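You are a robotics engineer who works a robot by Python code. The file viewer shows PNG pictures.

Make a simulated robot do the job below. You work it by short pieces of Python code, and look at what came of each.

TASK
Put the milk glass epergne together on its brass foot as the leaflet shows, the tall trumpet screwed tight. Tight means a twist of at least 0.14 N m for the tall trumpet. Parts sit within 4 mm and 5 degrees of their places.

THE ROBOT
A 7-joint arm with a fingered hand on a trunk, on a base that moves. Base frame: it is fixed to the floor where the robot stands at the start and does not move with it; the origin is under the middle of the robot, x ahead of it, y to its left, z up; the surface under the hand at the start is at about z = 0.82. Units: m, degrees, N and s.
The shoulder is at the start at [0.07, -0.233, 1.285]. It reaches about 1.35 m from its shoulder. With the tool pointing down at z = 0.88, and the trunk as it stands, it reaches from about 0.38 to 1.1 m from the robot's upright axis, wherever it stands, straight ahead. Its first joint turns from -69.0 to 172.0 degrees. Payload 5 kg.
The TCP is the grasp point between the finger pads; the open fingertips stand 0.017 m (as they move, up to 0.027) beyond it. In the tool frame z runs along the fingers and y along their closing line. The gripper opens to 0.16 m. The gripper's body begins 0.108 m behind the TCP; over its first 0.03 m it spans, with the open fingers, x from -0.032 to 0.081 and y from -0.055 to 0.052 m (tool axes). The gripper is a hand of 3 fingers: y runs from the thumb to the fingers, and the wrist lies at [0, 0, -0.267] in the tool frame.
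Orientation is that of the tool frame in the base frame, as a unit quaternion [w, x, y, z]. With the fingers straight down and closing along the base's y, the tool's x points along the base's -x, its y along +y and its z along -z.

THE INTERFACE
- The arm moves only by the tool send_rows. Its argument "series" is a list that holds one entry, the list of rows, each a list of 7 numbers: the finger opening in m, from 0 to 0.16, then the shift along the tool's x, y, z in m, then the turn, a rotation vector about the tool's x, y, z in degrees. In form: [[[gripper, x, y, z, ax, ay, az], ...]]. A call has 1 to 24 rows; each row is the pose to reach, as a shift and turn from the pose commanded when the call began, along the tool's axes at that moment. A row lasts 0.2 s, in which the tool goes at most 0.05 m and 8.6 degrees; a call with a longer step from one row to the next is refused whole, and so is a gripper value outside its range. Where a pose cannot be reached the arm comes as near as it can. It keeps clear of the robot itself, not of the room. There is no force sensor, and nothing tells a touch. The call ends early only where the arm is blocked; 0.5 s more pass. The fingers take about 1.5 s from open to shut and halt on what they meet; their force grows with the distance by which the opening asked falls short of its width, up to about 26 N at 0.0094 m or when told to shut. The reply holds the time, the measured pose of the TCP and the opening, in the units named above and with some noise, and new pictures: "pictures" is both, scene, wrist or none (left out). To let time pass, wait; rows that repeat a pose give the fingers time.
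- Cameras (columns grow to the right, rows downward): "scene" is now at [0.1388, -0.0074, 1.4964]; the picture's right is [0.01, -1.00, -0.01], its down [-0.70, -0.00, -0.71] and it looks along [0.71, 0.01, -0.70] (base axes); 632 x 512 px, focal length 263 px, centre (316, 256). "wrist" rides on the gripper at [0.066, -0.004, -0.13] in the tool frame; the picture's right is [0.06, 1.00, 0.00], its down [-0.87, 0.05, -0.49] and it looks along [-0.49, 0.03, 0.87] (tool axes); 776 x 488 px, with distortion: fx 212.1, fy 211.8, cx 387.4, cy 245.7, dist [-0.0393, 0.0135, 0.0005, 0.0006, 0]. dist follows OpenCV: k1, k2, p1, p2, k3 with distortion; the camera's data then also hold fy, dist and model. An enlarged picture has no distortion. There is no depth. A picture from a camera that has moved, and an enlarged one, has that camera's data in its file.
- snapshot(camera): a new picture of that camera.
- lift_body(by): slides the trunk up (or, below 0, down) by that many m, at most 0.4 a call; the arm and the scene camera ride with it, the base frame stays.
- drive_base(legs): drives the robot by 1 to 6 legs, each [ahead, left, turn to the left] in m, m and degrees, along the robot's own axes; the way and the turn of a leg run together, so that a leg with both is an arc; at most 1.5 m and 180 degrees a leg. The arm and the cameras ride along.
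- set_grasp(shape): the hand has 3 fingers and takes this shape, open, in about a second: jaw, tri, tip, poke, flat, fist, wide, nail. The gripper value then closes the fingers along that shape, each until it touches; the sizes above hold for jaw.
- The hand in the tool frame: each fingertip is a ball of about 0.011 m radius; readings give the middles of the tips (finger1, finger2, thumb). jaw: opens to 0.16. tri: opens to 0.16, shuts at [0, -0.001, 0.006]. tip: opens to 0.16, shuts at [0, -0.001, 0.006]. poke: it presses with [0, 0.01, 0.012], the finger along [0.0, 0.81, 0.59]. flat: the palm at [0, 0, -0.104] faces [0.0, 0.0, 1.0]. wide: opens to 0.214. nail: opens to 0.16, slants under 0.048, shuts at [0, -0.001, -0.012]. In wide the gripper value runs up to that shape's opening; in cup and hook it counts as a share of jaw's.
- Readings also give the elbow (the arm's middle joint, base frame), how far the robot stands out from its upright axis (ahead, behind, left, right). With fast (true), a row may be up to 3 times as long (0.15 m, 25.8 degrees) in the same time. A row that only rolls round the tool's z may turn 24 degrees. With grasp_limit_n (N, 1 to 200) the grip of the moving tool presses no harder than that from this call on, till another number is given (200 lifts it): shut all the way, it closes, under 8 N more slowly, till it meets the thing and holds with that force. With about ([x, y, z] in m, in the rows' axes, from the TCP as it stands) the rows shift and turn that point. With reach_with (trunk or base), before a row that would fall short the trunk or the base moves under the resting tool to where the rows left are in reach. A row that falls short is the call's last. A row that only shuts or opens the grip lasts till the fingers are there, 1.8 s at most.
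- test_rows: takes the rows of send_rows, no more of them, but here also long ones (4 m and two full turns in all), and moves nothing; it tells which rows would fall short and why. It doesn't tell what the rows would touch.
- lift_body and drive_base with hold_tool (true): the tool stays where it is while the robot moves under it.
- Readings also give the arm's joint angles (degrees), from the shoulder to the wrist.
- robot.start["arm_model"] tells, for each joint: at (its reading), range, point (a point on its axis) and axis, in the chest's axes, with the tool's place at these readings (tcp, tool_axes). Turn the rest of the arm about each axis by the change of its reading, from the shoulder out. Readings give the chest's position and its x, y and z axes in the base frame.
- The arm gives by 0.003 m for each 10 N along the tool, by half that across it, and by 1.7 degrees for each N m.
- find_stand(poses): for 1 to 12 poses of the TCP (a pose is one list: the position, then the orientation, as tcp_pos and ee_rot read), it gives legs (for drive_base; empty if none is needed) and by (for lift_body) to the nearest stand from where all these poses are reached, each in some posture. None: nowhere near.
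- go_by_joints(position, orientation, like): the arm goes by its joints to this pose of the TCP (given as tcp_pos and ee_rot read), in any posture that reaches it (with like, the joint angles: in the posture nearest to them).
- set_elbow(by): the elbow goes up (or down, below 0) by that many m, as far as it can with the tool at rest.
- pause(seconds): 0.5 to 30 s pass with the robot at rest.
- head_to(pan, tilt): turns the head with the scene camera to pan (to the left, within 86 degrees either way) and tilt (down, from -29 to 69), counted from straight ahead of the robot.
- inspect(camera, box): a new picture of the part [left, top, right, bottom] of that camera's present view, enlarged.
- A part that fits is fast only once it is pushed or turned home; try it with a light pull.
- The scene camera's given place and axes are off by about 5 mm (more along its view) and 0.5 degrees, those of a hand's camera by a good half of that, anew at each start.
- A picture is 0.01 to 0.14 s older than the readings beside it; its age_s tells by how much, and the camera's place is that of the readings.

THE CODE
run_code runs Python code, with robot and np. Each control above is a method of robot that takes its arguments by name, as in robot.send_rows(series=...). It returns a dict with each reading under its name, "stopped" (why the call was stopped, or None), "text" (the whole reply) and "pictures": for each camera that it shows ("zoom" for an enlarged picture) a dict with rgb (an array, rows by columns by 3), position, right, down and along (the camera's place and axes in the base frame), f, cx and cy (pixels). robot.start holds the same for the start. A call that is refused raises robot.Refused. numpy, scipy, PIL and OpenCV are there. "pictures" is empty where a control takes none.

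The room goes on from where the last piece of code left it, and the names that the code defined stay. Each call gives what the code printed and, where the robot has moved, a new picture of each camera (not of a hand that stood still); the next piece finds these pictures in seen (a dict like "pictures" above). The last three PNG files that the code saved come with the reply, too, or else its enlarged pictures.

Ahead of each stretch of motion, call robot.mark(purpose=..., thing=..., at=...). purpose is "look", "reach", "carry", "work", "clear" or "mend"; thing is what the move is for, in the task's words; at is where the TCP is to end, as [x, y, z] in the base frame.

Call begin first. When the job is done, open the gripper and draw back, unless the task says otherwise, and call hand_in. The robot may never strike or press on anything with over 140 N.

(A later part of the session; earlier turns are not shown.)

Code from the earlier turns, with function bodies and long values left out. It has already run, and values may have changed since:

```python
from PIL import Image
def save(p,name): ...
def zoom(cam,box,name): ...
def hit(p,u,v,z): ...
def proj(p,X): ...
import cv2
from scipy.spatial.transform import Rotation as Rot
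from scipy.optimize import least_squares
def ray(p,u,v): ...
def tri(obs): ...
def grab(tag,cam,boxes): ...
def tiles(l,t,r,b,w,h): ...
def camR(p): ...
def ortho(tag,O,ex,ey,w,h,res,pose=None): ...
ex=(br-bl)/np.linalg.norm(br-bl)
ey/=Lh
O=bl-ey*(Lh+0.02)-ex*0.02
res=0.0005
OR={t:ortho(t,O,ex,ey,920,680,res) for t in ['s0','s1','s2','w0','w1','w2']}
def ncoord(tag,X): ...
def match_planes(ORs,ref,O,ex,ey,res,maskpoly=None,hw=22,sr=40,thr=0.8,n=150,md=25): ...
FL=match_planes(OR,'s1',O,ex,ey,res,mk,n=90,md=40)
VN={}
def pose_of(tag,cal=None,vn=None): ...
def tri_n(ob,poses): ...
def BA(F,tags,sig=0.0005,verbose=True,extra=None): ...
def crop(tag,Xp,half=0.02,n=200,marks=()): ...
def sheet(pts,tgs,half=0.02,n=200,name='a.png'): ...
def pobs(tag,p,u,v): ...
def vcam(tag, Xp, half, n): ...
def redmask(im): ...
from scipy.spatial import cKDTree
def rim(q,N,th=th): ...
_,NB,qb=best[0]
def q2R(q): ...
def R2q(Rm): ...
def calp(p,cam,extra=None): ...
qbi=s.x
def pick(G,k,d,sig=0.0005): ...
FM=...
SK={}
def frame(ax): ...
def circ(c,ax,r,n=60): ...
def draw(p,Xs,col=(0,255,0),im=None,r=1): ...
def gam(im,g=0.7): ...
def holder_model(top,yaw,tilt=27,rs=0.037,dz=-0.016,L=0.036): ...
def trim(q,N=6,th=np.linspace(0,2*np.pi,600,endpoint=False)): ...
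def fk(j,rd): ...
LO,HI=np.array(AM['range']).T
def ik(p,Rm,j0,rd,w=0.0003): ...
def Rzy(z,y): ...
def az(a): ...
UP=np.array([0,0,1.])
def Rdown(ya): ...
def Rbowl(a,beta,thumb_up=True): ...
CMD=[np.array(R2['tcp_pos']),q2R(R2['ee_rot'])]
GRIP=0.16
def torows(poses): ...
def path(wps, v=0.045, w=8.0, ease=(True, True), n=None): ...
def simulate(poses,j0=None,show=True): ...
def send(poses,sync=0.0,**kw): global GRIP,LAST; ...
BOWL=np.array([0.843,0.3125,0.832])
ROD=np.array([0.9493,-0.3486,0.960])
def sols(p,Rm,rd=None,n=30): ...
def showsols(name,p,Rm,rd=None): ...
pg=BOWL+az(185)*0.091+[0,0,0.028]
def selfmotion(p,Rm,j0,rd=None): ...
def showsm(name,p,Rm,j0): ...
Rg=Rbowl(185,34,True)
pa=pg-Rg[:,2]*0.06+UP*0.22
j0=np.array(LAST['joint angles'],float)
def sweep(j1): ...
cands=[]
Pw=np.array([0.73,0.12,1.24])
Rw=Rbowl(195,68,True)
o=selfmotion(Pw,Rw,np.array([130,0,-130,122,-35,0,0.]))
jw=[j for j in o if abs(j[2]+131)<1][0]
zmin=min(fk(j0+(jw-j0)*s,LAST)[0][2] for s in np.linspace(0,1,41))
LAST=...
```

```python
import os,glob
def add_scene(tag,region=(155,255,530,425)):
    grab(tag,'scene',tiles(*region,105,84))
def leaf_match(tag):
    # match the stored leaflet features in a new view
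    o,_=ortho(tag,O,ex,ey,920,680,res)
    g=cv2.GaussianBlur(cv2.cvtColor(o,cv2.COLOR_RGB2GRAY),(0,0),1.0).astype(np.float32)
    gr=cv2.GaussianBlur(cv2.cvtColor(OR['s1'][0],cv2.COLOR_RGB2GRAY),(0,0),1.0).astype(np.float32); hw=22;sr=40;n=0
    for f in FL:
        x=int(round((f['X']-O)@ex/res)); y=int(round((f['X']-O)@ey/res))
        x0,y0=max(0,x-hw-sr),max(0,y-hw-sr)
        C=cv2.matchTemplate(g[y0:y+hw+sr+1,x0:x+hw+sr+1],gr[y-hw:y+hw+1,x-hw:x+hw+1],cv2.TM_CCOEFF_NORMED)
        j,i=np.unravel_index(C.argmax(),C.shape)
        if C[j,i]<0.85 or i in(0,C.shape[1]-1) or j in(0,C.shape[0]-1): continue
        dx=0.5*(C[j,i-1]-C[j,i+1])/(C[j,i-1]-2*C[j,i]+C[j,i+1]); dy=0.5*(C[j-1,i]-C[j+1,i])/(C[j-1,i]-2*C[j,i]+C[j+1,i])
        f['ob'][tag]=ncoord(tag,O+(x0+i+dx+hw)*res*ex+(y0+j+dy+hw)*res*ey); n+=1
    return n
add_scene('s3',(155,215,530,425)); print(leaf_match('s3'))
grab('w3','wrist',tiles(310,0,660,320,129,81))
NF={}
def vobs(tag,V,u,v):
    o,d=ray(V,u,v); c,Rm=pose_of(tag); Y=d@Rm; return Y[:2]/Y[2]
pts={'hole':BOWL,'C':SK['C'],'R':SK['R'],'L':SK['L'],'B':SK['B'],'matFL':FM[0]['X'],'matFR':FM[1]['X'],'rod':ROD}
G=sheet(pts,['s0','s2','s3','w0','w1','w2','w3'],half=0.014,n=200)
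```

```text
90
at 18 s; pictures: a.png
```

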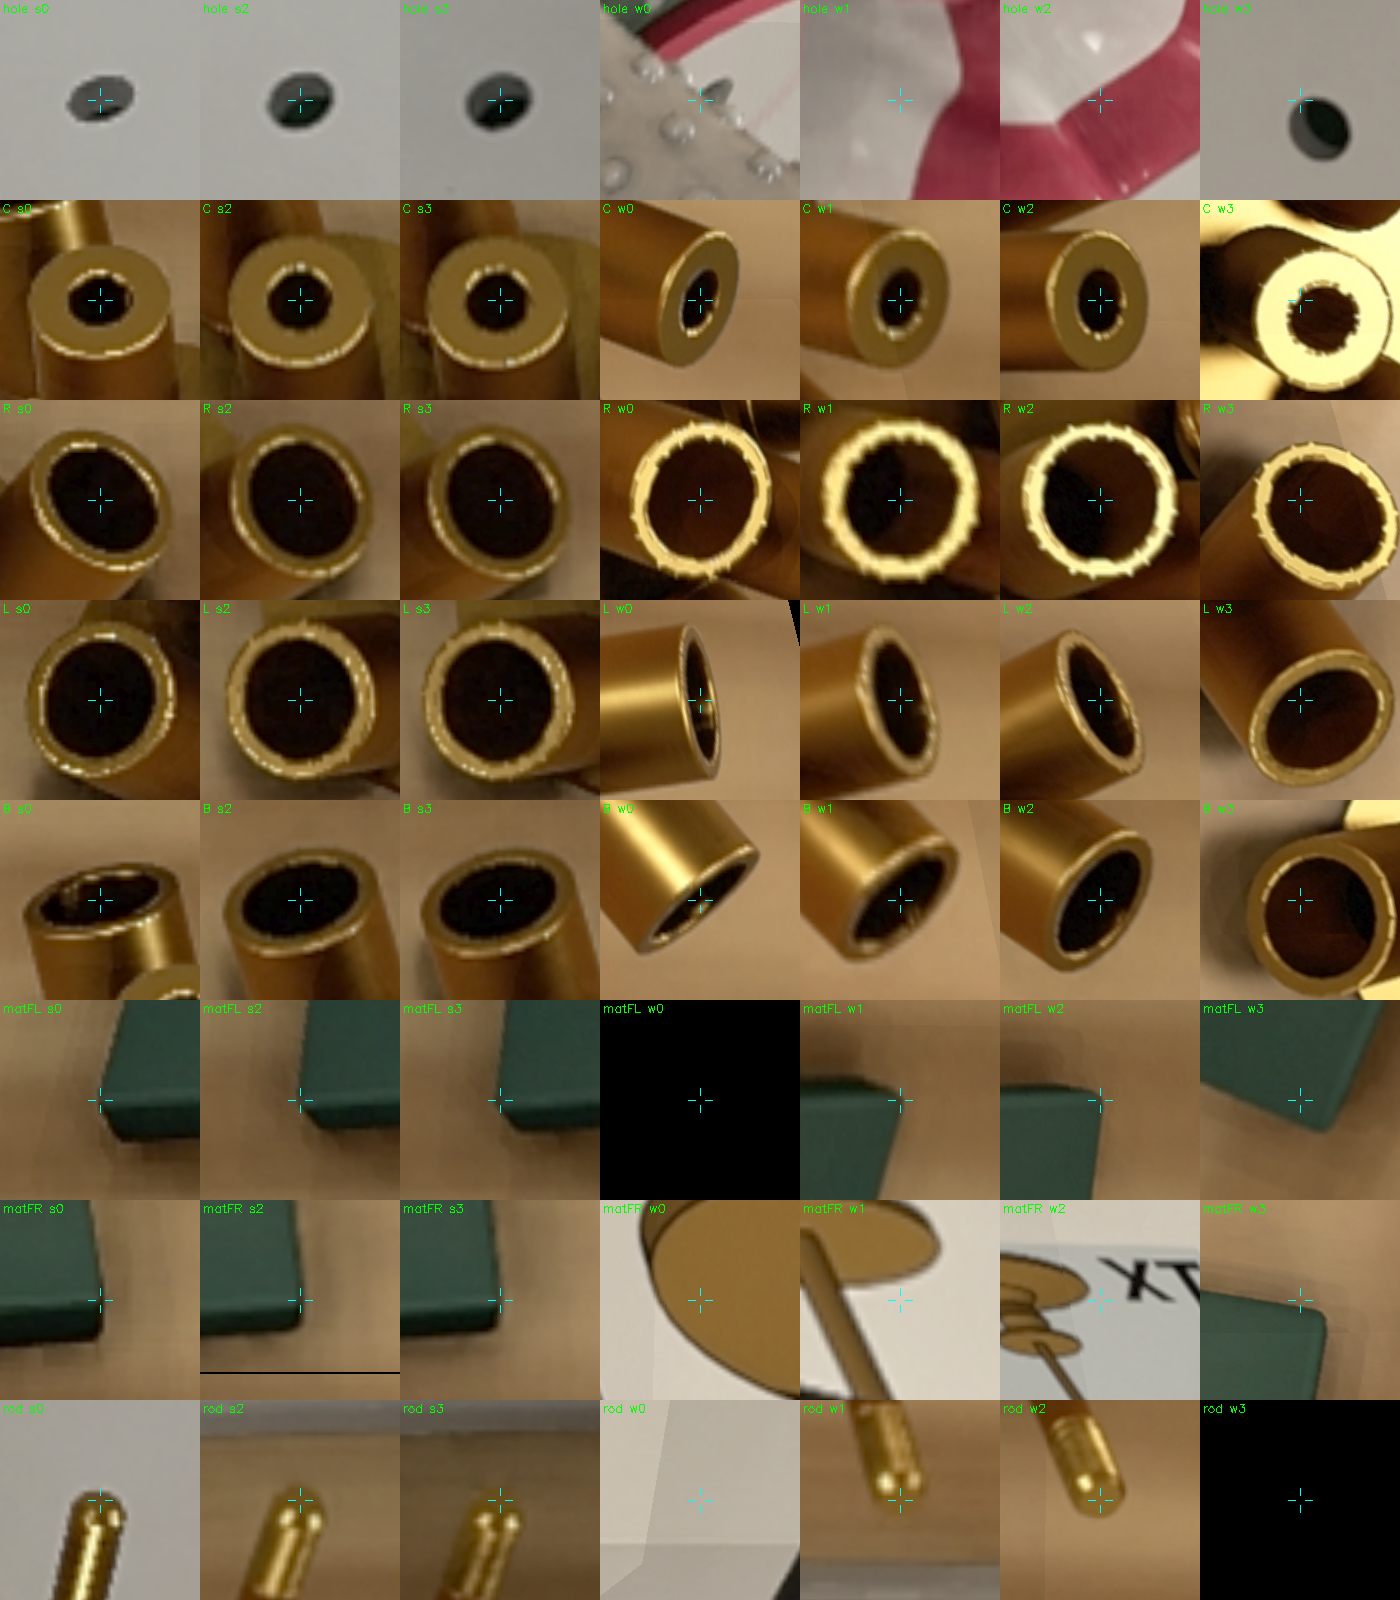

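```python
FN={}
FN['hole']=pick(G,'hole',{'s0':(100.5,99),'s2':(100.5,100.5),'s3':(99,101),'w3':(119.5,129)},0.0003)
FN['C']=pick(G,'C',{'s0':(99.5,101),'s2':(100.5,100),'s3':(98,101),'w0':(99,99),'w1':(98,98),'w2':(97,99),'w3':(124,119)},0.0003)
FN['R']=pick(G,'R',{'s0':(101,101),'s2':(102,102),'s3':(100,102),'w0':(101,100),'w1':(101,101),'w2':(100,100),'w3':(124,116)},0.0003)
FN['L']=pick(G,'L',{'s0':(100,101),'s2':(101,101),'s3':(98,101),'w0':(100,102),'w1':(98,101),'w2':(100,101),'w3':(119,118)},0.0003)
FN['B']=pick(G,'B',{'s0':(101,101),'s2':(100,100),'s3':(98,101),'w0':(98,101),'w1':(101,101),'w2':(98,101),'w3':(121,117)},0.0003)
FM[0]['ob'].update({'w3':pick(G,'matFL',{'w3':(123,128),'s2':(100,100)})['ob']['w3']})
FM[1]['ob'].update({'w3':pick(G,'matFR',{'w3':(124,114),'s2':(100,100)})['ob']['w3']})
FN['rod']=pick(G,'rod',{'s0':(99,104),'s2':(99,103),'s3':(96,102),'w1':(100,98),'w2':(99,99)},0.0004)
tags=['s0','s1','s2','s3','w0','w1','w2','w3']
def runBA(extra=None):
    F=FL[::2]+FM+list(FN.values()); X,e,I,T=BA(F,tags,extra=extra)
    n0=len(FL[::2])
    for f,x in zip(F[n0:],X[n0:]): f['X']=x
    for k,f in FN.items(): print(k,f['X'])
    print('mat/table',[f['X'] for f in FM])
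runBA()
# fingertip outlines in the wrist camera
ft=[zoom('wrist',b,'x.png') for b in ([215,200,295,250],[470,198,550,278])]
Rt=q2R(LAST['ee_rot']); tp=np.array(LAST['tcp_pos'])
def sph(p,c,r=0.011): 
    d=c-p['position']; D=np.linalg.norm(d); return circ(c-d/D*r*r/D,d,r*np.sqrt(1-r*r/D/D),90)
def toolcam(p):
    # wrist camera in the tool frame, from the nominal mount
    q=dict(p); q.update(position=Rt.T@(p['position']-tp),right=Rt.T@p['right'],down=Rt.T@p['down'],along=Rt.T@p['along']); return q
print(toolcam(ft[0])['position'],toolcam(ft[0])['along'],toolcam(ft[0])['right'])
ims=[]
for p in ft:
    q=calp(toolcam(p),'wrist'); ims.append(draw(q,[sph(q,np.array(c)) for c in LAST['fingertips']],im=gam(p['rgb'],0.5)))
print([i.shape for i in ims]); Image.fromarray(np.vstack(ims)).save('a.png'); os.remove('x.png')
```

```text
hole [0.8375 0.3102 0.8391] {'s0': 1.43, 's2': 0.81, 's3': 0.66, 'w3': 1.39}
C [0.613  0.0537 0.872 ] {'s0': 0.32, 's2': 0.65, 's3': 0.52, 'w0': 0.83, 'w1': 0.8, 'w2': 0.96, 'w3': 3.47}
R [0.6086 0.0172 0.8553] {'s0': 0.16, 's2': 0.34, 's3': 0.23, 'w0': 0.83, 'w1': 0.91, 'w2': 0.93, 'w3': 3.19}
L [0.5835 0.0761 0.8553] {'s0': 0.19, 's2': 0.37, 's3': 0.27, 'w0': 0.86, 'w1': 0.92, 'w2': 0.77, 'w3': 3.05}
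B [0.6472 0.0683 0.8555] {'s0': 0.31, 's2': 0.44, 's3': 0.32, 'w0': 0.94, 'w1': 0.67, 'w2': 0.91, 'w3': 3.17}
matFL [0.6942 0.4154 0.8352] {'w3': 0.11, 's2': 0.11}
matFR [ 0.7344 -0.0469  0.8322] {'w3': 0.98, 's2': 0.98}
rod [ 0.9495 -0.3485  0.9593] {'s0': 0.16, 's2': 0.19, 's3': 0.25, 'w1': 0.09, 'w2': 0.08}
scene [2.0582 3.3454 4.4589] [-0.5352 -0.0768 -0.0219] sd [1.3511 1.9177 2.2874] [0.0934 0.1146 0.1242]
wrist [-1.2903 -1.2342 -2.1907] [-0.1492  0.3742  0.0697] sd [1.2071 1.4014 2.4441] [0.087  0.0932 0.1399]
s0 [-0.22  0.24  0.18] [-0.021 -0.011  0.017] med err mrad 0.10575805631962926
s1 [-0.02  0.07 -0.19] [-0.013  0.006 -0.002] med err mrad 0.07671253595616544
s2 [ 0.05 -0.21  0.2 ] [ 0.008  0.006 -0.009] med err mrad 0.09463818587605938
s3 [ 0.25  0.   -0.14] [ 0.005 -0.003 -0.008] med err mrad 0.07725083337946922
w0 [-0.06  0.13 -0.51] [-0.065 -0.005 -0.017] med err mrad 0.1027963867337018
w1 [-0.19 -0.25  0.46] [-0.017 -0.01   0.03 ] med err mrad 0.16077219061218445
w2 [ 0.25  0.15 -0.32] [ 0.056  0.064 -0.052] med err mrad 0.11367328508401271
w3 [-0.1  -0.13  0.26] [ 0.011 -0.011  0.046] med err mrad 0.19645879541885958
hole [0.8388 0.3119 0.8345]
C [0.6109 0.0532 0.8723]
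R [0.6066 0.0166 0.8556]
L [0.5815 0.0755 0.8556]
B [0.6451 0.0677 0.8559]
rod [ 0.9473 -0.3484  0.9596]
mat/table [array([0.6949, 0.4188, 0.8276]), array([ 0.7354, -0.0485,  0.8265]), array([ 0.5227, -0.665 ,  0.8148]), array([ 1.101 , -0.6401,  0.8149])]
[ 0.0674 -0.0031 -0.1307] [-0.4893  0.032   0.8715] [ 0.0647  0.9979 -0.0002]
[(487, 776, 3), (487, 776, 3)]
at 18 s; pictures: a.png
```

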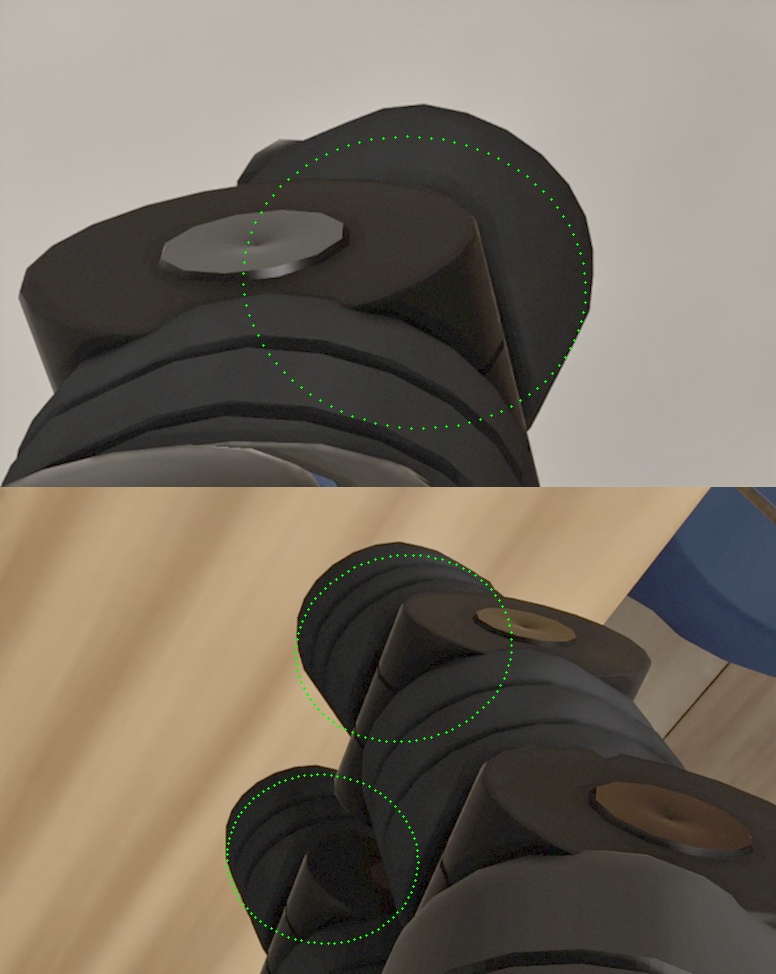

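```python
pts={'tabFL':[0.478,0.478,0.817],'tabBL':[1.060,0.503,0.817],'matBR':[1.003,-0.028,0.826],'matBL':[0.965,0.441,0.827]}
G=sheet(pts,['s0','s1','s2','s3','w1','w2','w3'],half=0.014,n=200)
```

```text
at 18 s; pictures: a.png
```

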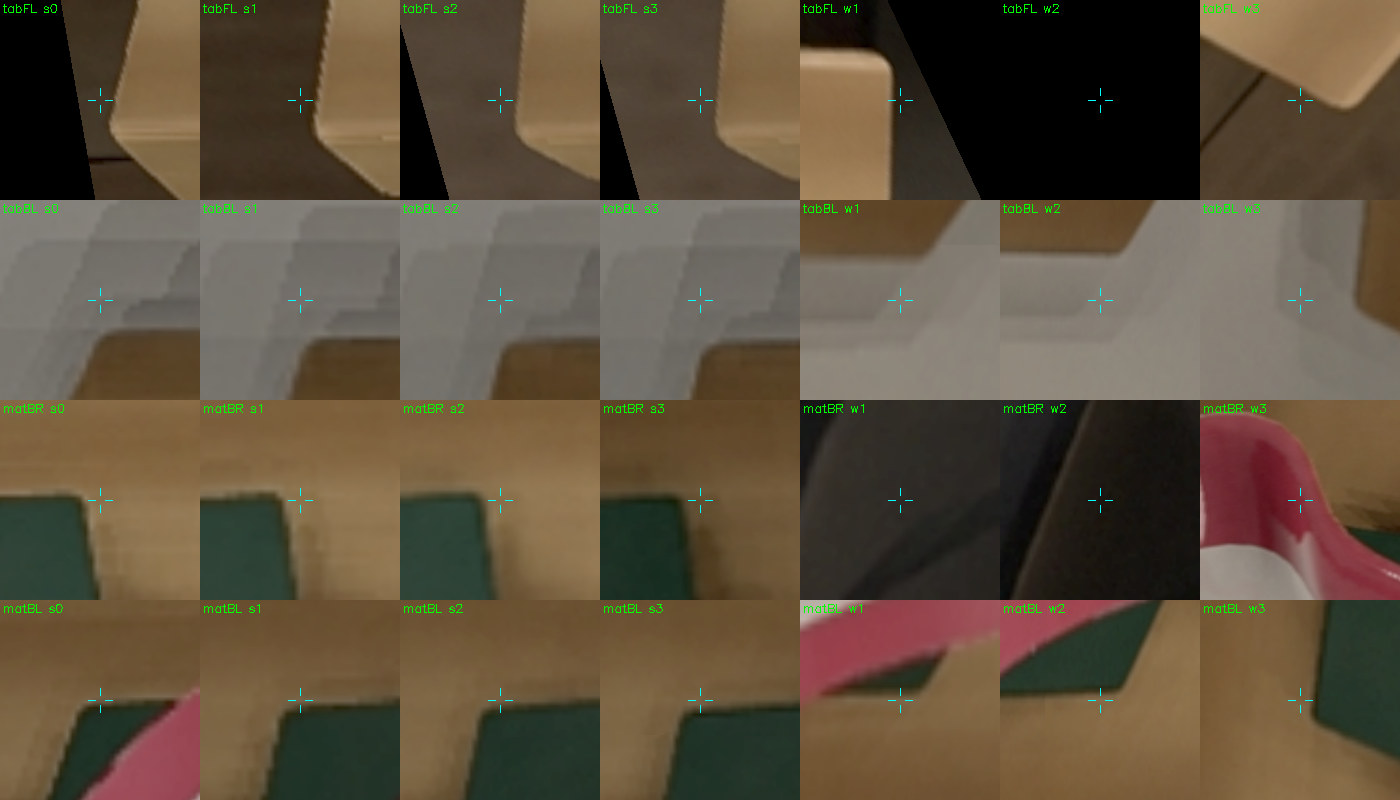

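```python
FM+= [pick(G,'tabFL',{'s0':(113,130),'s1':(118,130),'s2':(119,132),'s3':(120,133),'w1':(87,60),'w3':(149,104)}),
      pick(G,'tabBL',{'s0':(104,134),'s1':(108,143),'s2':(105,145),'s3':(106,146),'w1':(129,52),'w2':(121,51),'w3':(160,106)}),
      pick(G,'matBL',{'s0':(83,106),'s1':(85,112),'s2':(85,112),'s3':(86,114),'w1':(123,89),'w2':(121,87),'w3':(115,119)})]
n0=len(FL[::2])
def level(X,cal,vn):
    zt=X[[n0+2,n0+3,n0+4,n0+5],2]; zm=X[[n0,n0+1,n0+6],2]
    return np.r_[(zt-zt.mean())/0.0004,(zm-zm.mean())/0.0004]
runBA(level)
BOWL=FN['hole']['X'].copy(); ROD=FN['rod']['X'].copy()
V3=vcam('w3',BOWL+[0,0,0.035],0.125,700); V2=vcam('s2',BOWL+[0,0,0.035],0.125,700); V0=vcam('s0',BOWL+[0,0,0.035],0.125,700); V1=vcam('w2',BOWL+[0,0,0.035],0.125,700)
VV=[V3,V2,V0]; oc=[];ic=[]
for V in VV:
    m=cv2.morphologyEx(redmask(V['rgb']),cv2.MORPH_CLOSE,np.ones((15,15),np.uint8))
    cs,hh=cv2.findContours(m,cv2.RETR_CCOMP,cv2.CHAIN_APPROX_NONE); cs=sorted(cs,key=cv2.contourArea)[::-1]
    oc.append(cs[0][::6,0].astype(float)); ic.append(cs[1][::6,0].astype(float))
for cc,q0 in ((oc,qb),(ic,qbi)):
    s=least_squares(lambda q:np.concatenate([cKDTree(proj(V,rim(q,8))).query(c)[0] for V,c in zip(VV,cc)]),q0,loss='cauchy',x_scale=[.001]*6+[.1]); print(s.x,s.cost)
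Image.fromarray(np.hstack([draw(V3,[rim(s.x,8)[::20]]),draw(V1,[rim(s.x,8)[::20]])])).save('a.png')
```

```text
tabFL [0.4729 0.4737 0.8179] {'s0': 0.11, 's1': 0.32, 's2': 0.33, 's3': 0.17, 'w1': 0.57, 'w3': 0.39}
tabBL [1.0502 0.4987 0.8183] {'s0': 0.18, 's1': 0.05, 's2': 0.47, 's3': 0.31, 'w1': 0.55, 'w2': 0.61, 'w3': 1.01}
matBL [0.9617 0.442  0.8284] {'s0': 0.2, 's1': 0.18, 's2': 0.09, 's3': 0.22, 'w1': 0.18, 'w2': 0.27, 'w3': 0.31}
scene [0.7911 3.391  4.875 ] [-0.5508 -0.0151 -0.1326] sd [1.1994 1.6747 2.2279] [0.0586 0.109  0.1075]
wrist [-0.113  -0.3993 -2.3224] [-0.0827  0.2856 -0.0075] sd [1.0583 1.2762 2.407 ] [0.058  0.0781 0.1267]
s0 [0.11 0.18 0.14] [-0.024 -0.006  0.012] med err mrad 0.10534441199765164
s1 [-0.13  0.15 -0.21] [-0.007  0.005 -0.005] med err mrad 0.07674445786338707
s2 [-0.16 -0.22  0.26] [ 0.006  0.009 -0.008] med err mrad 0.09235462462528175
s3 [ 0.19 -0.   -0.12] [ 0.003 -0.009 -0.004] med err mrad 0.08451833264889673
w0 [-0.43  0.26 -0.92] [-0.068 -0.014 -0.025] med err mrad 0.10266109985323109
w1 [-0.07 -0.08  0.32] [-0.027 -0.017  0.03 ] med err mrad 0.1563517682588025
w2 [ 0.39  0.16 -0.36] [ 0.045  0.062 -0.051] med err mrad 0.12689793369394284
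w3 [ 0.11 -0.36  0.84] [ 0.041 -0.002  0.045] med err mrad 0.24793478277820608
hole [0.8388 0.3119 0.8332]
C [0.6108 0.0529 0.8721]
R [0.6065 0.0164 0.8554]
L [0.5814 0.0752 0.8553]
B [0.6449 0.0675 0.8556]
rod [ 0.9472 -0.348   0.96  ]
mat/table [array([0.6947, 0.4186, 0.8263]), array([ 0.7352, -0.0487,  0.8266]), array([ 0.5229, -0.6649,  0.8164]), array([ 1.1005, -0.6397,  0.8162]), array([0.4727, 0.4733, 0.8165]), array([1.0501, 0.4988, 0.8165]), array([0.9616, 0.4421, 0.8268])]
[0.8391 0.3121 0.8699 0.1069 0.0039 0.0001 0.6941] 209.3451538248376
[0.8389 0.312  0.8664 0.0965 0.0027 0.     0.7028] 203.28972572294805
at 18 s; pictures: a.png
```

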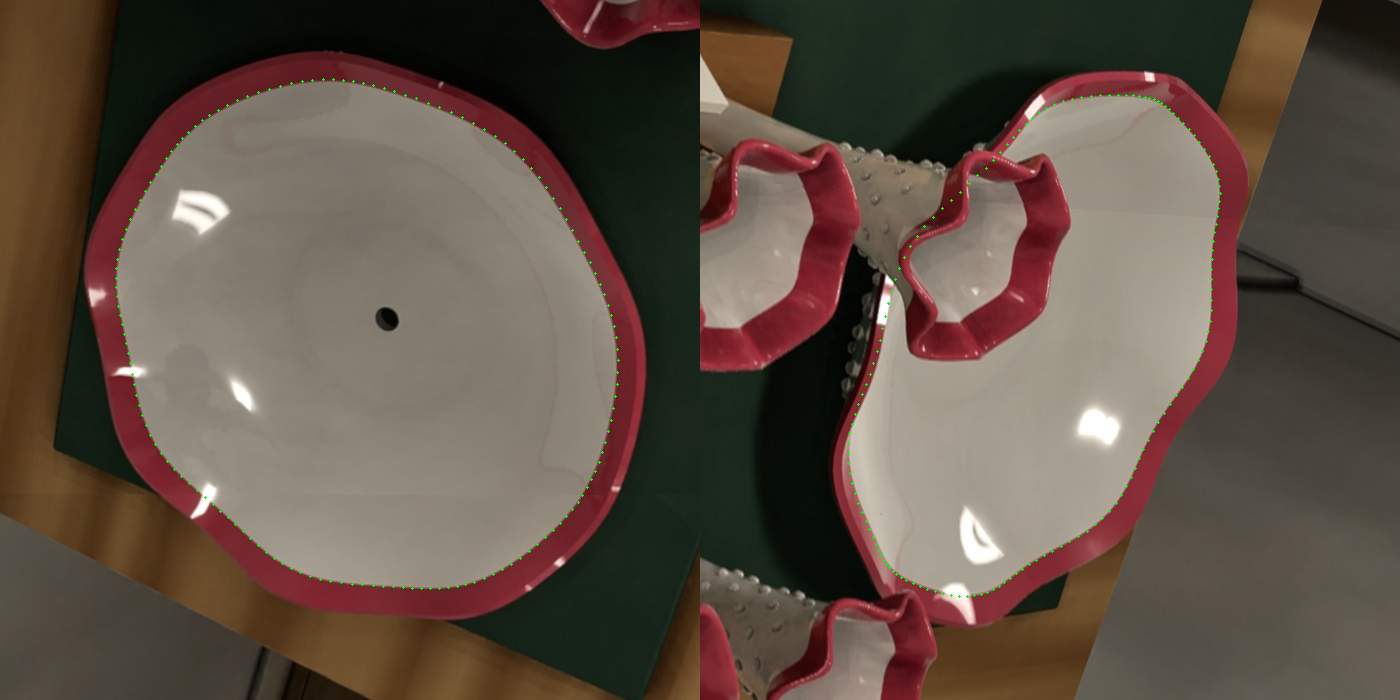

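```python
Rg=Rbowl(185,34,True); pg=BOWL+az(185)*0.0905+[0,0,0.028]
pre=pg-Rg[:,2]*0.055-Rg[:,1]*0.002
ps=path([(pg-Rg[:,2]*0.09+[0,-0.03,0.07],Rbowl(187,40,True),0.04),(pre,Rg,0.02)])
print(len(ps)); j=simulate(ps)
print(robot.test_rows(series=[torows(ps+[(pg,Rg,0.02)])])['text'])
```

```text
11
0 [0.722 0.129 1.227] [ 134.   -4. -129.  127.  -40.   -8.   17.] 0.0 elb [ 0.61 -0.16  1.9 ] wr [0.62 0.1  1.47]
3 [0.684 0.192 1.13 ] [ 127.  -22. -130.  126.  -48.  -25.   39.] 0.0 elb [0.61 0.01 1.81] wr [0.54 0.16 1.35]
6 [0.674 0.253 1.015] [  95.  -23. -127.  113.  -84.  -46.   48.] 0.122 elb [0.7  0.02 1.54] wr [0.49 0.22 1.2 ]
9 [0.698 0.296 0.907] [  78.  -23. -131.   95.  -84.  -61.   41.] 0.301 elb [0.68 0.02 1.4 ] wr [0.51 0.26 1.07]
10 [0.704 0.3   0.894] [  76.  -23. -131.   92.  -84.  -63.   39.] 0.282 elb [0.68 0.02 1.38] wr [0.51 0.27 1.05]
would fall short: row 7, 8, 9, 10, 11, 12 (row 7: joint 2, 5 at its end (1 is at the shoulder); short by 0.019 m and 2.0 degrees; another posture of the arm reaches the last pose; with reach_with the robot looks for a place from which the rows are in reach)
fingertips at the last pose, as now bent (base frame): [[0.705, 0.285, 0.783], [0.702, 0.315, 0.783], [0.804, 0.309, 0.935]]
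at 18 s; pictures: scene, wrist
```

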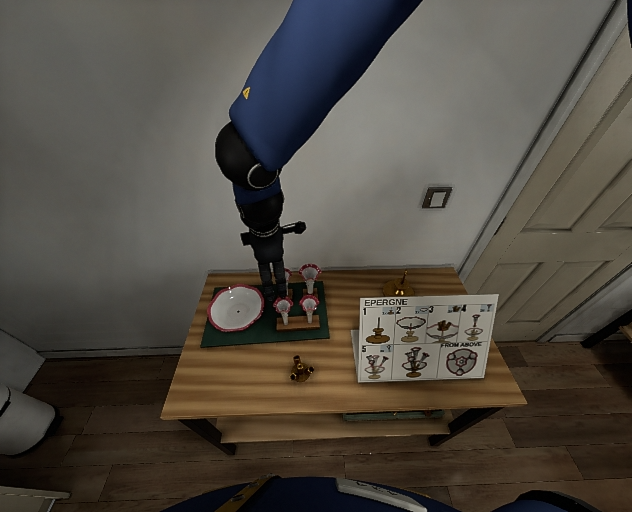

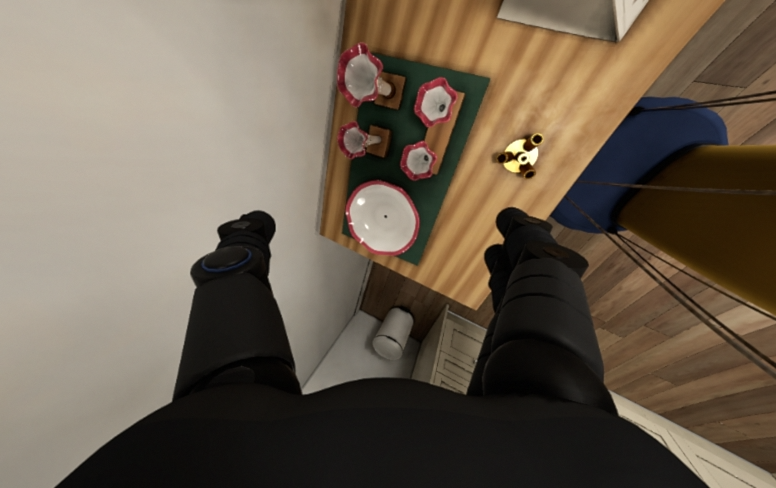

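```python
jn=np.array(LAST['joint angles'],float)
o=showsm('now',CMD[0],CMD[1],jn)
for j in o[2::2]:
    jj=j.copy(); worst=0
    for p,Rm,g in ps:
        jj,er=ik(p,Rm,jj,LAST); worst=max(worst,er)
    print(j.round(0),'->',jj.round(0),round(worst,3))
j0=jn
jp,er=ik(pre,Rg,np.array([60,-5,-112,95,-20,-90,-50.]),LAST); print(jp,er); sweep(jp)
# self motion at the grasp, by joint 5
for j5 in range(-80,81,20):
    s=least_squares(lambda j:np.r_[(fk(j,LAST)[0]-pg)*10,Rot.from_matrix(fk(j,LAST)[1]@Rg.T).as_rotvec()*3,0.01*(j[4]-j5)],jp,bounds=(LO,HI)); print(s.x.round(0),round(s.cost,5),fk(s.x,LAST)[2][3].round(2))
```

```text
now
    [ 151.  -19. -147.  127.   -9.   -2.   21.] elb [ 0.47 -0.02  1.97] margin 0.0
    [ 144.  -10. -139.  127.  -24.   -3.   18.] elb [ 0.54 -0.1   1.95] margin 8.0
    [ 136.   -3. -131.  127.  -37.   -4.   15.] elb [ 0.6  -0.17  1.91] margin 16.0
    [ 129.    3. -123.  126.  -49.   -6.   13.] elb [ 0.64 -0.23  1.86] margin 18.0
    [ 121.    7. -115.  126.  -60.   -8.   11.] elb [ 0.68 -0.26  1.8 ] margin 18.0
    [ 114.   10. -107.  126.  -70.  -10.    9.] elb [ 0.71 -0.29  1.74] margin 14.0
    [106.  12. -99. 125. -79. -12.   8.] elb [ 0.73 -0.31  1.67] margin 5.0
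[ 136.   -3. -131.  127.  -37.   -4.   15.] -> [  76.  -23. -131.   92.  -84.  -63.   39.] 0.323
[ 121.    7. -115.  126.  -60.   -8.   11.] -> [  76.  -23. -131.   92.  -84.  -63.   39.] 0.323
[106.  12. -99. 125. -79. -12.   8.] -> [  76.  -23. -131.   92.  -84.  -63.   39.] 0.323
[  54.9651   -0.989  -110.7651   98.4751  -20.2663  -96.0983  -51.8055] 2.6377762733206565e-05
    0.0 tcp [0.73 0.12 1.24] z [ 0.36  0.09 -0.93] elb [ 0.6  -0.18  1.91] wr [0.63 0.1  1.49]
    0.1 tcp [0.73 0.19 1.2 ] z [ 0.37  0.24 -0.9 ] elb [ 0.65 -0.18  1.84] wr [0.63 0.12 1.44]
    0.2 tcp [0.74 0.24 1.17] z [ 0.39  0.37 -0.84] elb [ 0.69 -0.18  1.78] wr [0.63 0.15 1.4 ]
    0.3 tcp [0.74 0.29 1.14] z [ 0.43  0.46 -0.78] elb [ 0.72 -0.18  1.71] wr [0.63 0.17 1.35]
    0.4 tcp [0.75 0.33 1.12] z [ 0.48  0.53 -0.7 ] elb [ 0.74 -0.18  1.63] wr [0.62 0.19 1.3 ]
    0.5 tcp [0.75 0.35 1.09] z [ 0.54  0.55 -0.64] elb [ 0.75 -0.18  1.56] wr [0.61 0.21 1.26]
    0.6 tcp [0.76 0.37 1.06] z [ 0.62  0.53 -0.58] elb [ 0.75 -0.18  1.48] wr [0.59 0.23 1.21]
    0.7 tcp [0.76 0.37 1.02] z [ 0.69  0.47 -0.55] elb [ 0.74 -0.18  1.4 ] wr [0.57 0.24 1.17]
    0.8 tcp [0.75 0.35 0.98] z [ 0.76  0.37 -0.53] elb [ 0.72 -0.18  1.33] wr [0.55 0.26 1.13]
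    0.9 tcp [0.73 0.33 0.94] z [ 0.81  0.23 -0.54] elb [ 0.69 -0.18  1.26] wr [0.52 0.27 1.08]
    1.0 tcp [0.7  0.3  0.89] z [ 0.83  0.07 -0.56] elb [ 0.64 -0.19  1.19] wr [0.48 0.28 1.04]
[  57.  -10. -110.   85.  -80.  -87.    7.] 0.0 [ 0.65 -0.1   1.22]
[  56.   -6. -109.   88.  -60.  -89.  -14.] 0.0 [ 0.65 -0.14  1.21]
[  57.   -4. -110.   91.  -40.  -90.  -32.] 0.0 [ 0.65 -0.16  1.21]
[  57.   -2. -113.   92.  -20.  -90.  -49.] 0.0 [ 0.65 -0.17  1.21]
[  57.   -2. -117.   93.   -0.  -90.  -66.] 0.0 [ 0.65 -0.18  1.21]
[  57.   -2. -120.   92.   20.  -90.  -83.] 0.0 [ 0.65 -0.18  1.2 ]
[  56.   -3. -123.   91.   40.  -90. -100.] 0.0 [ 0.65 -0.17  1.2 ]
[  55.   -5. -125.   88.   60.  -89. -118.] 0.0 [ 0.63 -0.15  1.18]
[  51.   -7. -124.   85.   80.  -87. -139.] 0.0 [ 0.61 -0.13  1.16]
at 18 s; pictures: none, as the robot has not moved
```

```python
def jpath(j0,j1,p1,R1,g1,n=6):
    # waypoints along a joint-space line, corrected to start at CMD and end at (p1,R1)
    f0=fk(j0,LAST); f1=fk(j1,LAST); W=[]
    d0=CMD[0]-f0[0]; d1=p1-f1[0]; r0=Rot.from_matrix(CMD[1]@f0[1].T).as_rotvec(); r1=Rot.from_matrix(R1@f1[1].T).as_rotvec()
    for s in np.linspace(0,1,n+1)[1:]:
        p,Rm,_=fk(j0+(j1-j0)*s,LAST); W.append((p+d0*(1-s)+d1*s,Rot.from_rotvec(r0*(1-s)+r1*s).as_matrix()@Rm,GRIP+(g1-GRIP)*min(1,s*1.4)))
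    return W
ps=path(jpath(jn,jp,pre,Rg,0.02,8))
print(len(ps)); j=simulate(ps)
print(robot.test_rows(series=[torows(ps+[(pg,Rg,0.02)])])['text'])
```

```text
14
0 [0.732 0.134 1.232] [ 134.   -2. -129.  126.  -38.   -7.   14.] 0.0 elb [ 0.61 -0.18  1.89] wr [0.63 0.1  1.48]
3 [0.741 0.233 1.174] [ 124.   -5. -130.  122.  -30.  -21.    5.] 0.0 elb [ 0.67 -0.15  1.82] wr [0.64 0.14 1.4 ]
6 [0.751 0.336 1.107] [ 113.  -11. -133.  115.  -20.  -41.   -2.] 0.0 elb [ 0.71 -0.09  1.71] wr [0.62 0.19 1.29]
9 [0.753 0.358 0.995] [  90.  -17. -129.  103.  -49.  -66.   12.] 0.0 elb [ 0.72 -0.04  1.5 ] wr [0.55 0.25 1.14]
12 [0.712 0.308 0.903] [  46.   -4.  -95.   93.  -82. -100.   -6.] 0.0 elb [ 0.59 -0.15  1.14] wr [0.49 0.28 1.05]
13 [0.704 0.3   0.894] [  43.   -4.  -92.   92.  -81. -103.  -10.] 0.0 elb [ 0.57 -0.15  1.12] wr [0.48 0.28 1.04]
every row is in reach
fingertips at the last pose, as now bent (base frame): [[0.705, 0.285, 0.783], [0.702, 0.315, 0.783], [0.804, 0.309, 0.935]]
at 18 s; pictures: scene, wrist
```

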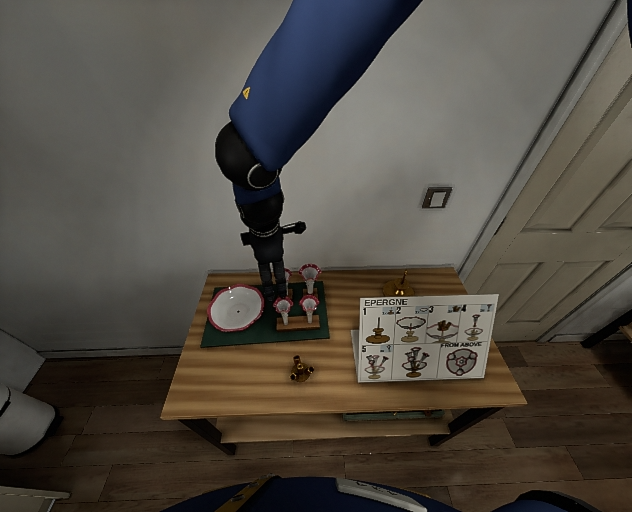

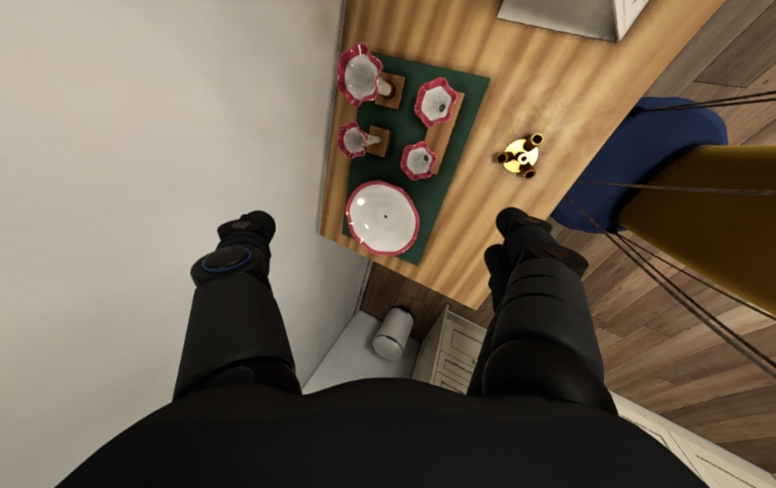

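```python
robot.mark(purpose='reach',thing='bowl',at=[float(v) for v in pg])
r=send(ps); print(r['elbow'],r['fingertips'],r['chest position'])
```

```text
t 23.5 tcp [0.7037, 0.3033, 0.8949] dev mm [-0.6  3.1  1.2] deg [ 0.24 -0.17  0.27] w 0.0208 j [54.3, -1.5, -109.6, 98.0, -25.0, -96.4, -48.6] stopped None
[0.6364, -0.1847, 1.1875] [[0.0155, 0.0201, 0.0062], [-0.0156, 0.0194, 0.0063], [-0.0007, -0.0223, 0.0052]] [0.1254, -0.0008, 1.5239]
at 24 s; pictures: scene, wrist
```

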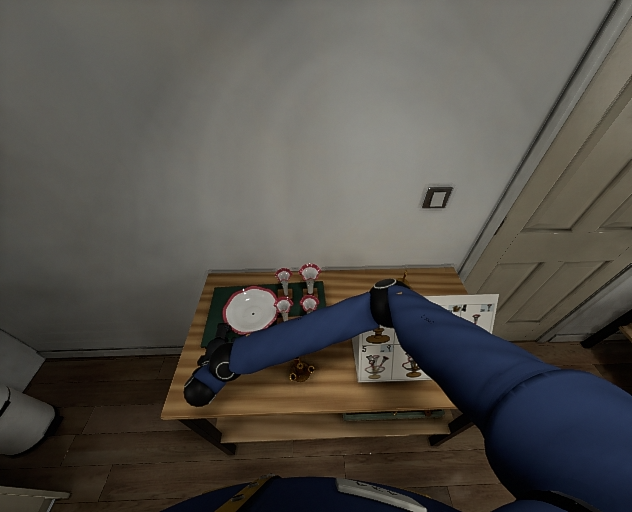

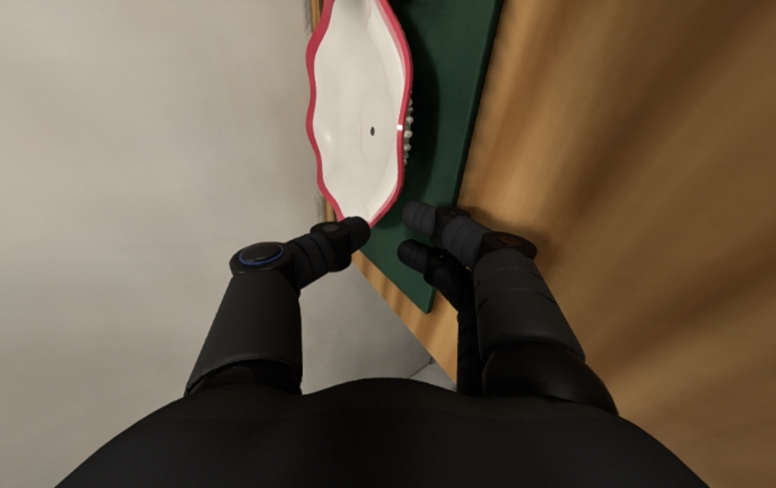

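```python
add_scene('s4',(155,215,530,425)); tags.append('s4'); print(leaf_match('s4'))
grab('w4','wrist',tiles(280,0,540,330,129,81))
za=zoom('scene',[200,255,340,360],'a.png')
zb_=zoom('wrist',[270,0,530,170],'b.png')
zc=zoom('wrist',[270,140,530,310],'c.png')
```

```text
26
at 24 s; pictures: a.png, b.png, c.png
```

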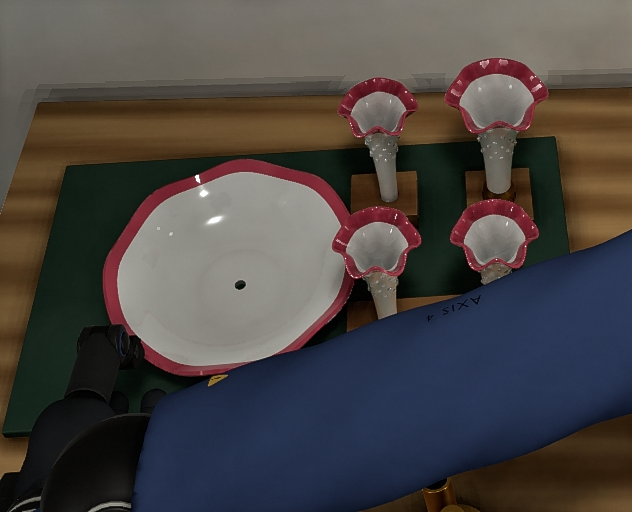

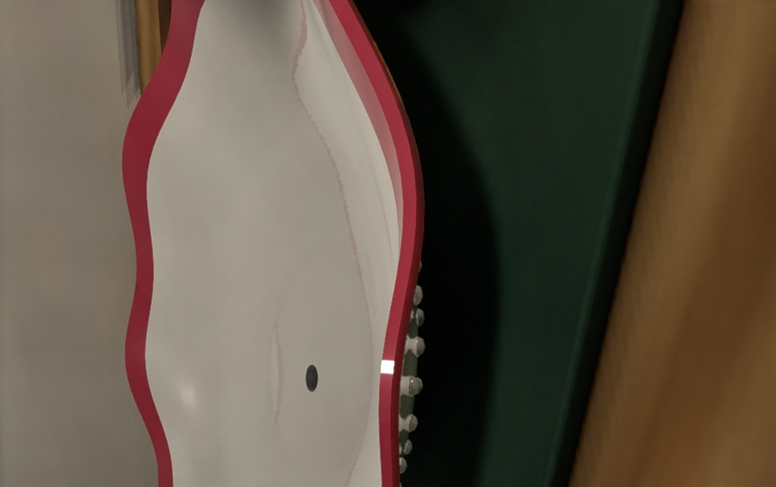

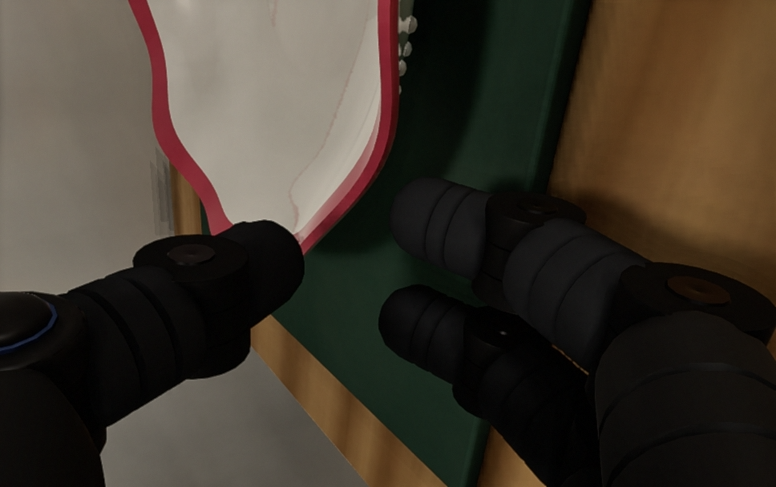

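```python
runBA(level)
zac=calp(za,'scene',VN['s4']); zbc=calp(zb_,'wrist')
Xh,er=tri([(zac,240,285),(zbc,311.5,378)]); print('hole',Xh,er*1000,hit(zac,240,285,0.833))
Vs=vcam('s4',Xh+[0,0,0.035],0.125,700)
m=cv2.morphologyEx(redmask(Vs['rgb']),cv2.MORPH_CLOSE,np.ones((15,15),np.uint8))
cs,hh=cv2.findContours(m,cv2.RETR_CCOMP,cv2.CHAIN_APPROX_NONE); cs=sorted(cs,key=cv2.contourArea)[::-1]
allc=np.vstack([c[::4,0] for c in cs[:2]]).astype(float)
bs=None
for ph in np.arange(0,6.2,1):
    def f(q):
        a=rim([q[0],q[1],0.8699,0.1069,0.0039,0,q[2]],8); b=rim([q[0],q[1],0.8664,0.0965,0.0027,0,q[2]],8)
        return cKDTree(proj(Vs,np.vstack([a,b]))).query(allc)[0]
    s=least_squares(f,[*hit(zac,240,285,0.833)[:2],ph],loss='cauchy',x_scale=[.001,.001,.1])
    if bs is None or s.cost<bs.cost: bs=s
q=bs.x; print(q,bs.cost,'crest az',(np.degrees(q[2])/8)%45+180)
BOWL=np.array([q[0],q[1],0.833]); PHB=q[2]
mod=[rim([q[0],q[1],0.8699,0.1069,0.0039,0,q[2]],8)[::15],rim([q[0],q[1],0.8664,0.0965,0.0027,0,q[2]],8)[::15],circ(BOWL,UP,0.0047,20)]
Image.fromarray(draw(Vs,mod)).save('a.png')
Image.fromarray(np.vstack([draw(zbc,mod),draw(calp(zc,'wrist'),mod)])).save('b.png')
A=vcam('s3',[0.85,0.07,0.96],0.1,500)['rgb'];B=vcam('s4',[0.85,0.07,0.96],0.1,500)['rgb'];C=vcam('s2',[0.85,0.07,0.96],0.1,500)['rgb']
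Image.fromarray(np.hstack([C,B,cv2.absdiff(B,C)*2])).save('c.png')
```

```text
scene [0.7926 3.3846 4.876 ] [-0.5504 -0.0139 -0.1325] sd [1.1905 1.6711 2.2242] [0.0563 0.1083 0.1055]
wrist [-0.1072 -0.4007 -2.3229] [-0.0825  0.2857 -0.0074] sd [1.0546 1.273  2.4059] [0.0579 0.0779 0.1259]
s0 [0.11 0.18 0.15] [-0.024 -0.007  0.011] med err mrad 0.10486129483258742
s1 [-0.13  0.15 -0.2 ] [-0.008  0.004 -0.005] med err mrad 0.07664335040980948
s2 [-0.16 -0.21  0.26] [ 0.005  0.008 -0.008] med err mrad 0.0940326693178024
s3 [ 0.19  0.   -0.11] [ 0.002 -0.01  -0.004] med err mrad 0.08466022060803612
w0 [-0.43  0.26 -0.93] [-0.068 -0.014 -0.025] med err mrad 0.09970836948723967
w1 [-0.07 -0.08  0.32] [-0.027 -0.017  0.03 ] med err mrad 0.15607126433857446
w2 [ 0.39  0.16 -0.36] [ 0.045  0.062 -0.051] med err mrad 0.12382046039961786
w3 [ 0.11 -0.36  0.84] [ 0.041 -0.002  0.045] med err mrad 0.24802094147883647
s4 [ 0.   -0.02 -0.03] [0.003 0.004 0.   ] med err mrad 0.04923609628816042
hole [0.8388 0.3119 0.8332]
C [0.6108 0.0529 0.8721]
R [0.6065 0.0163 0.8554]
L [0.5814 0.0752 0.8553]
B [0.6449 0.0675 0.8556]
rod [ 0.9472 -0.348   0.96  ]
mat/table [array([0.6947, 0.4186, 0.8263]), array([ 0.7352, -0.0487,  0.8266]), array([ 0.5229, -0.6649,  0.8164]), array([ 1.1005, -0.6397,  0.8162]), array([0.4727, 0.4733, 0.8165]), array([1.0501, 0.4987, 0.8165]), array([0.9616, 0.442 , 0.8268])]
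hole [0.8257 0.2505 0.8368] [0.682 0.682] [0.8279 0.2508 0.833 ]
[0.8283 0.2511 7.1677] 565.4506092675481 crest az 186.33511957531584
at 24 s; pictures: a.png, b.png, c.png
```

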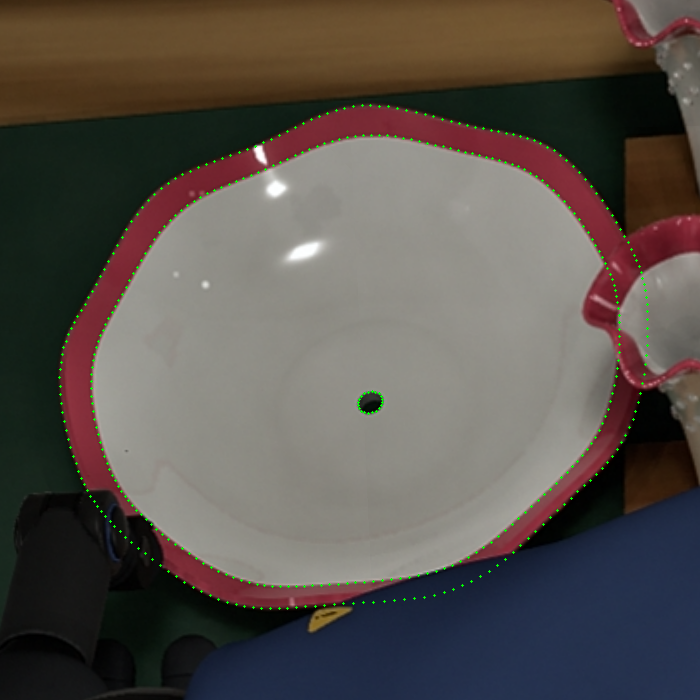

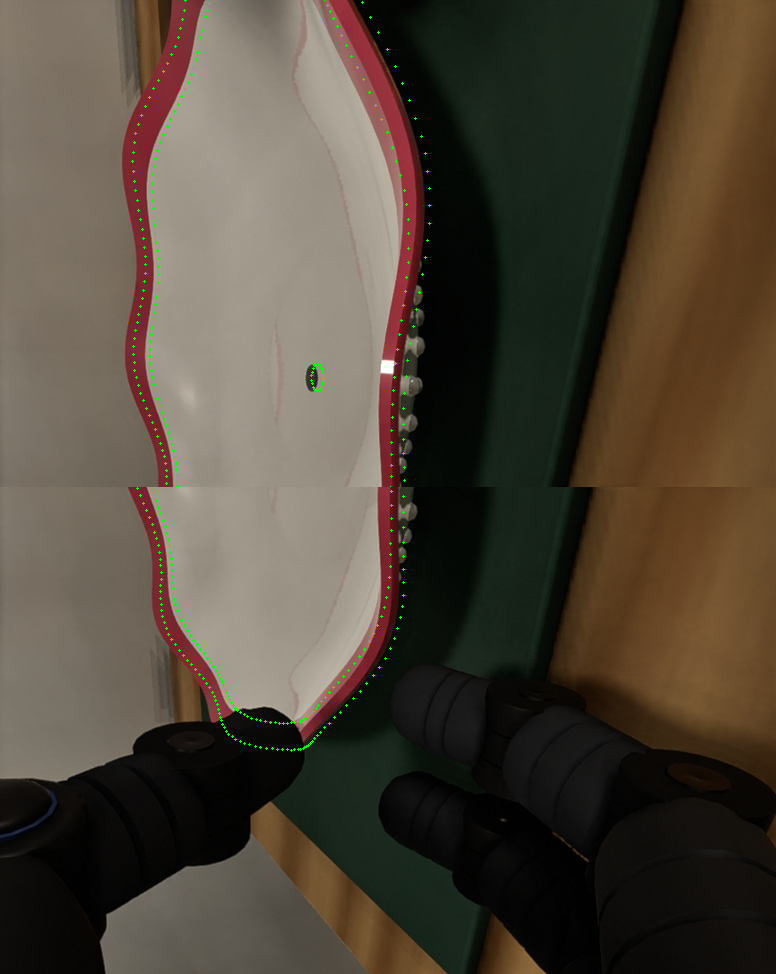

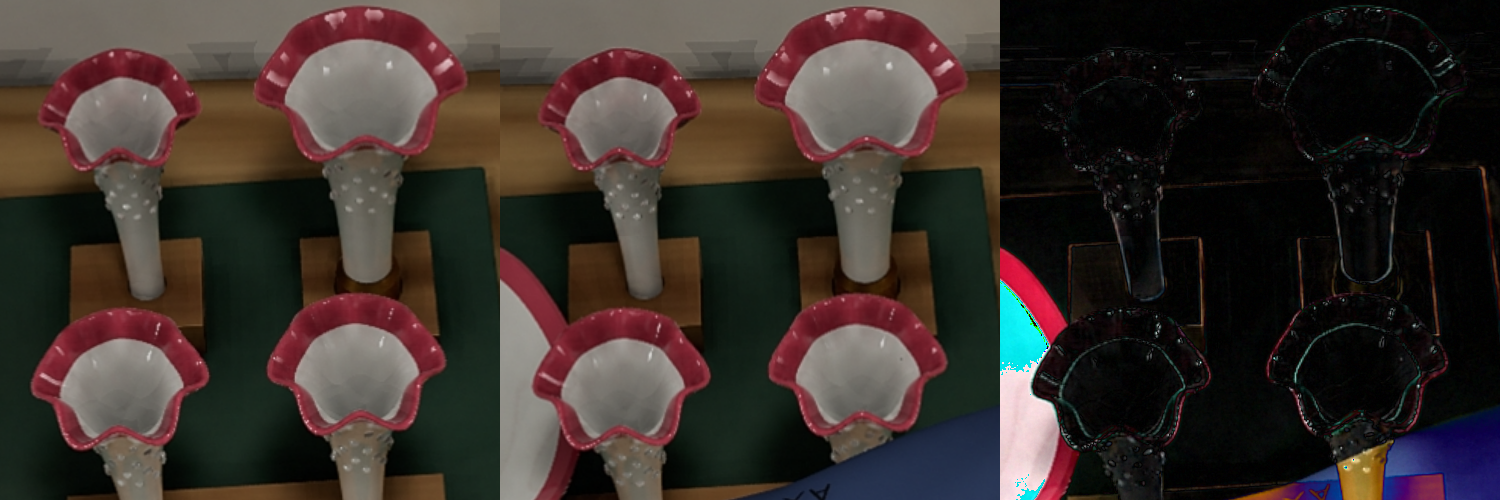

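```python
tags.append('w4')
G=sheet({'hole2':BOWL,'matFL':FM[0]['X'],'tabBL':FM[5]['X'],'matBL':FM[6]['X']},['s4','w4'],half=0.012,n=300)
```

```text
at 24 s; pictures: a.png
```

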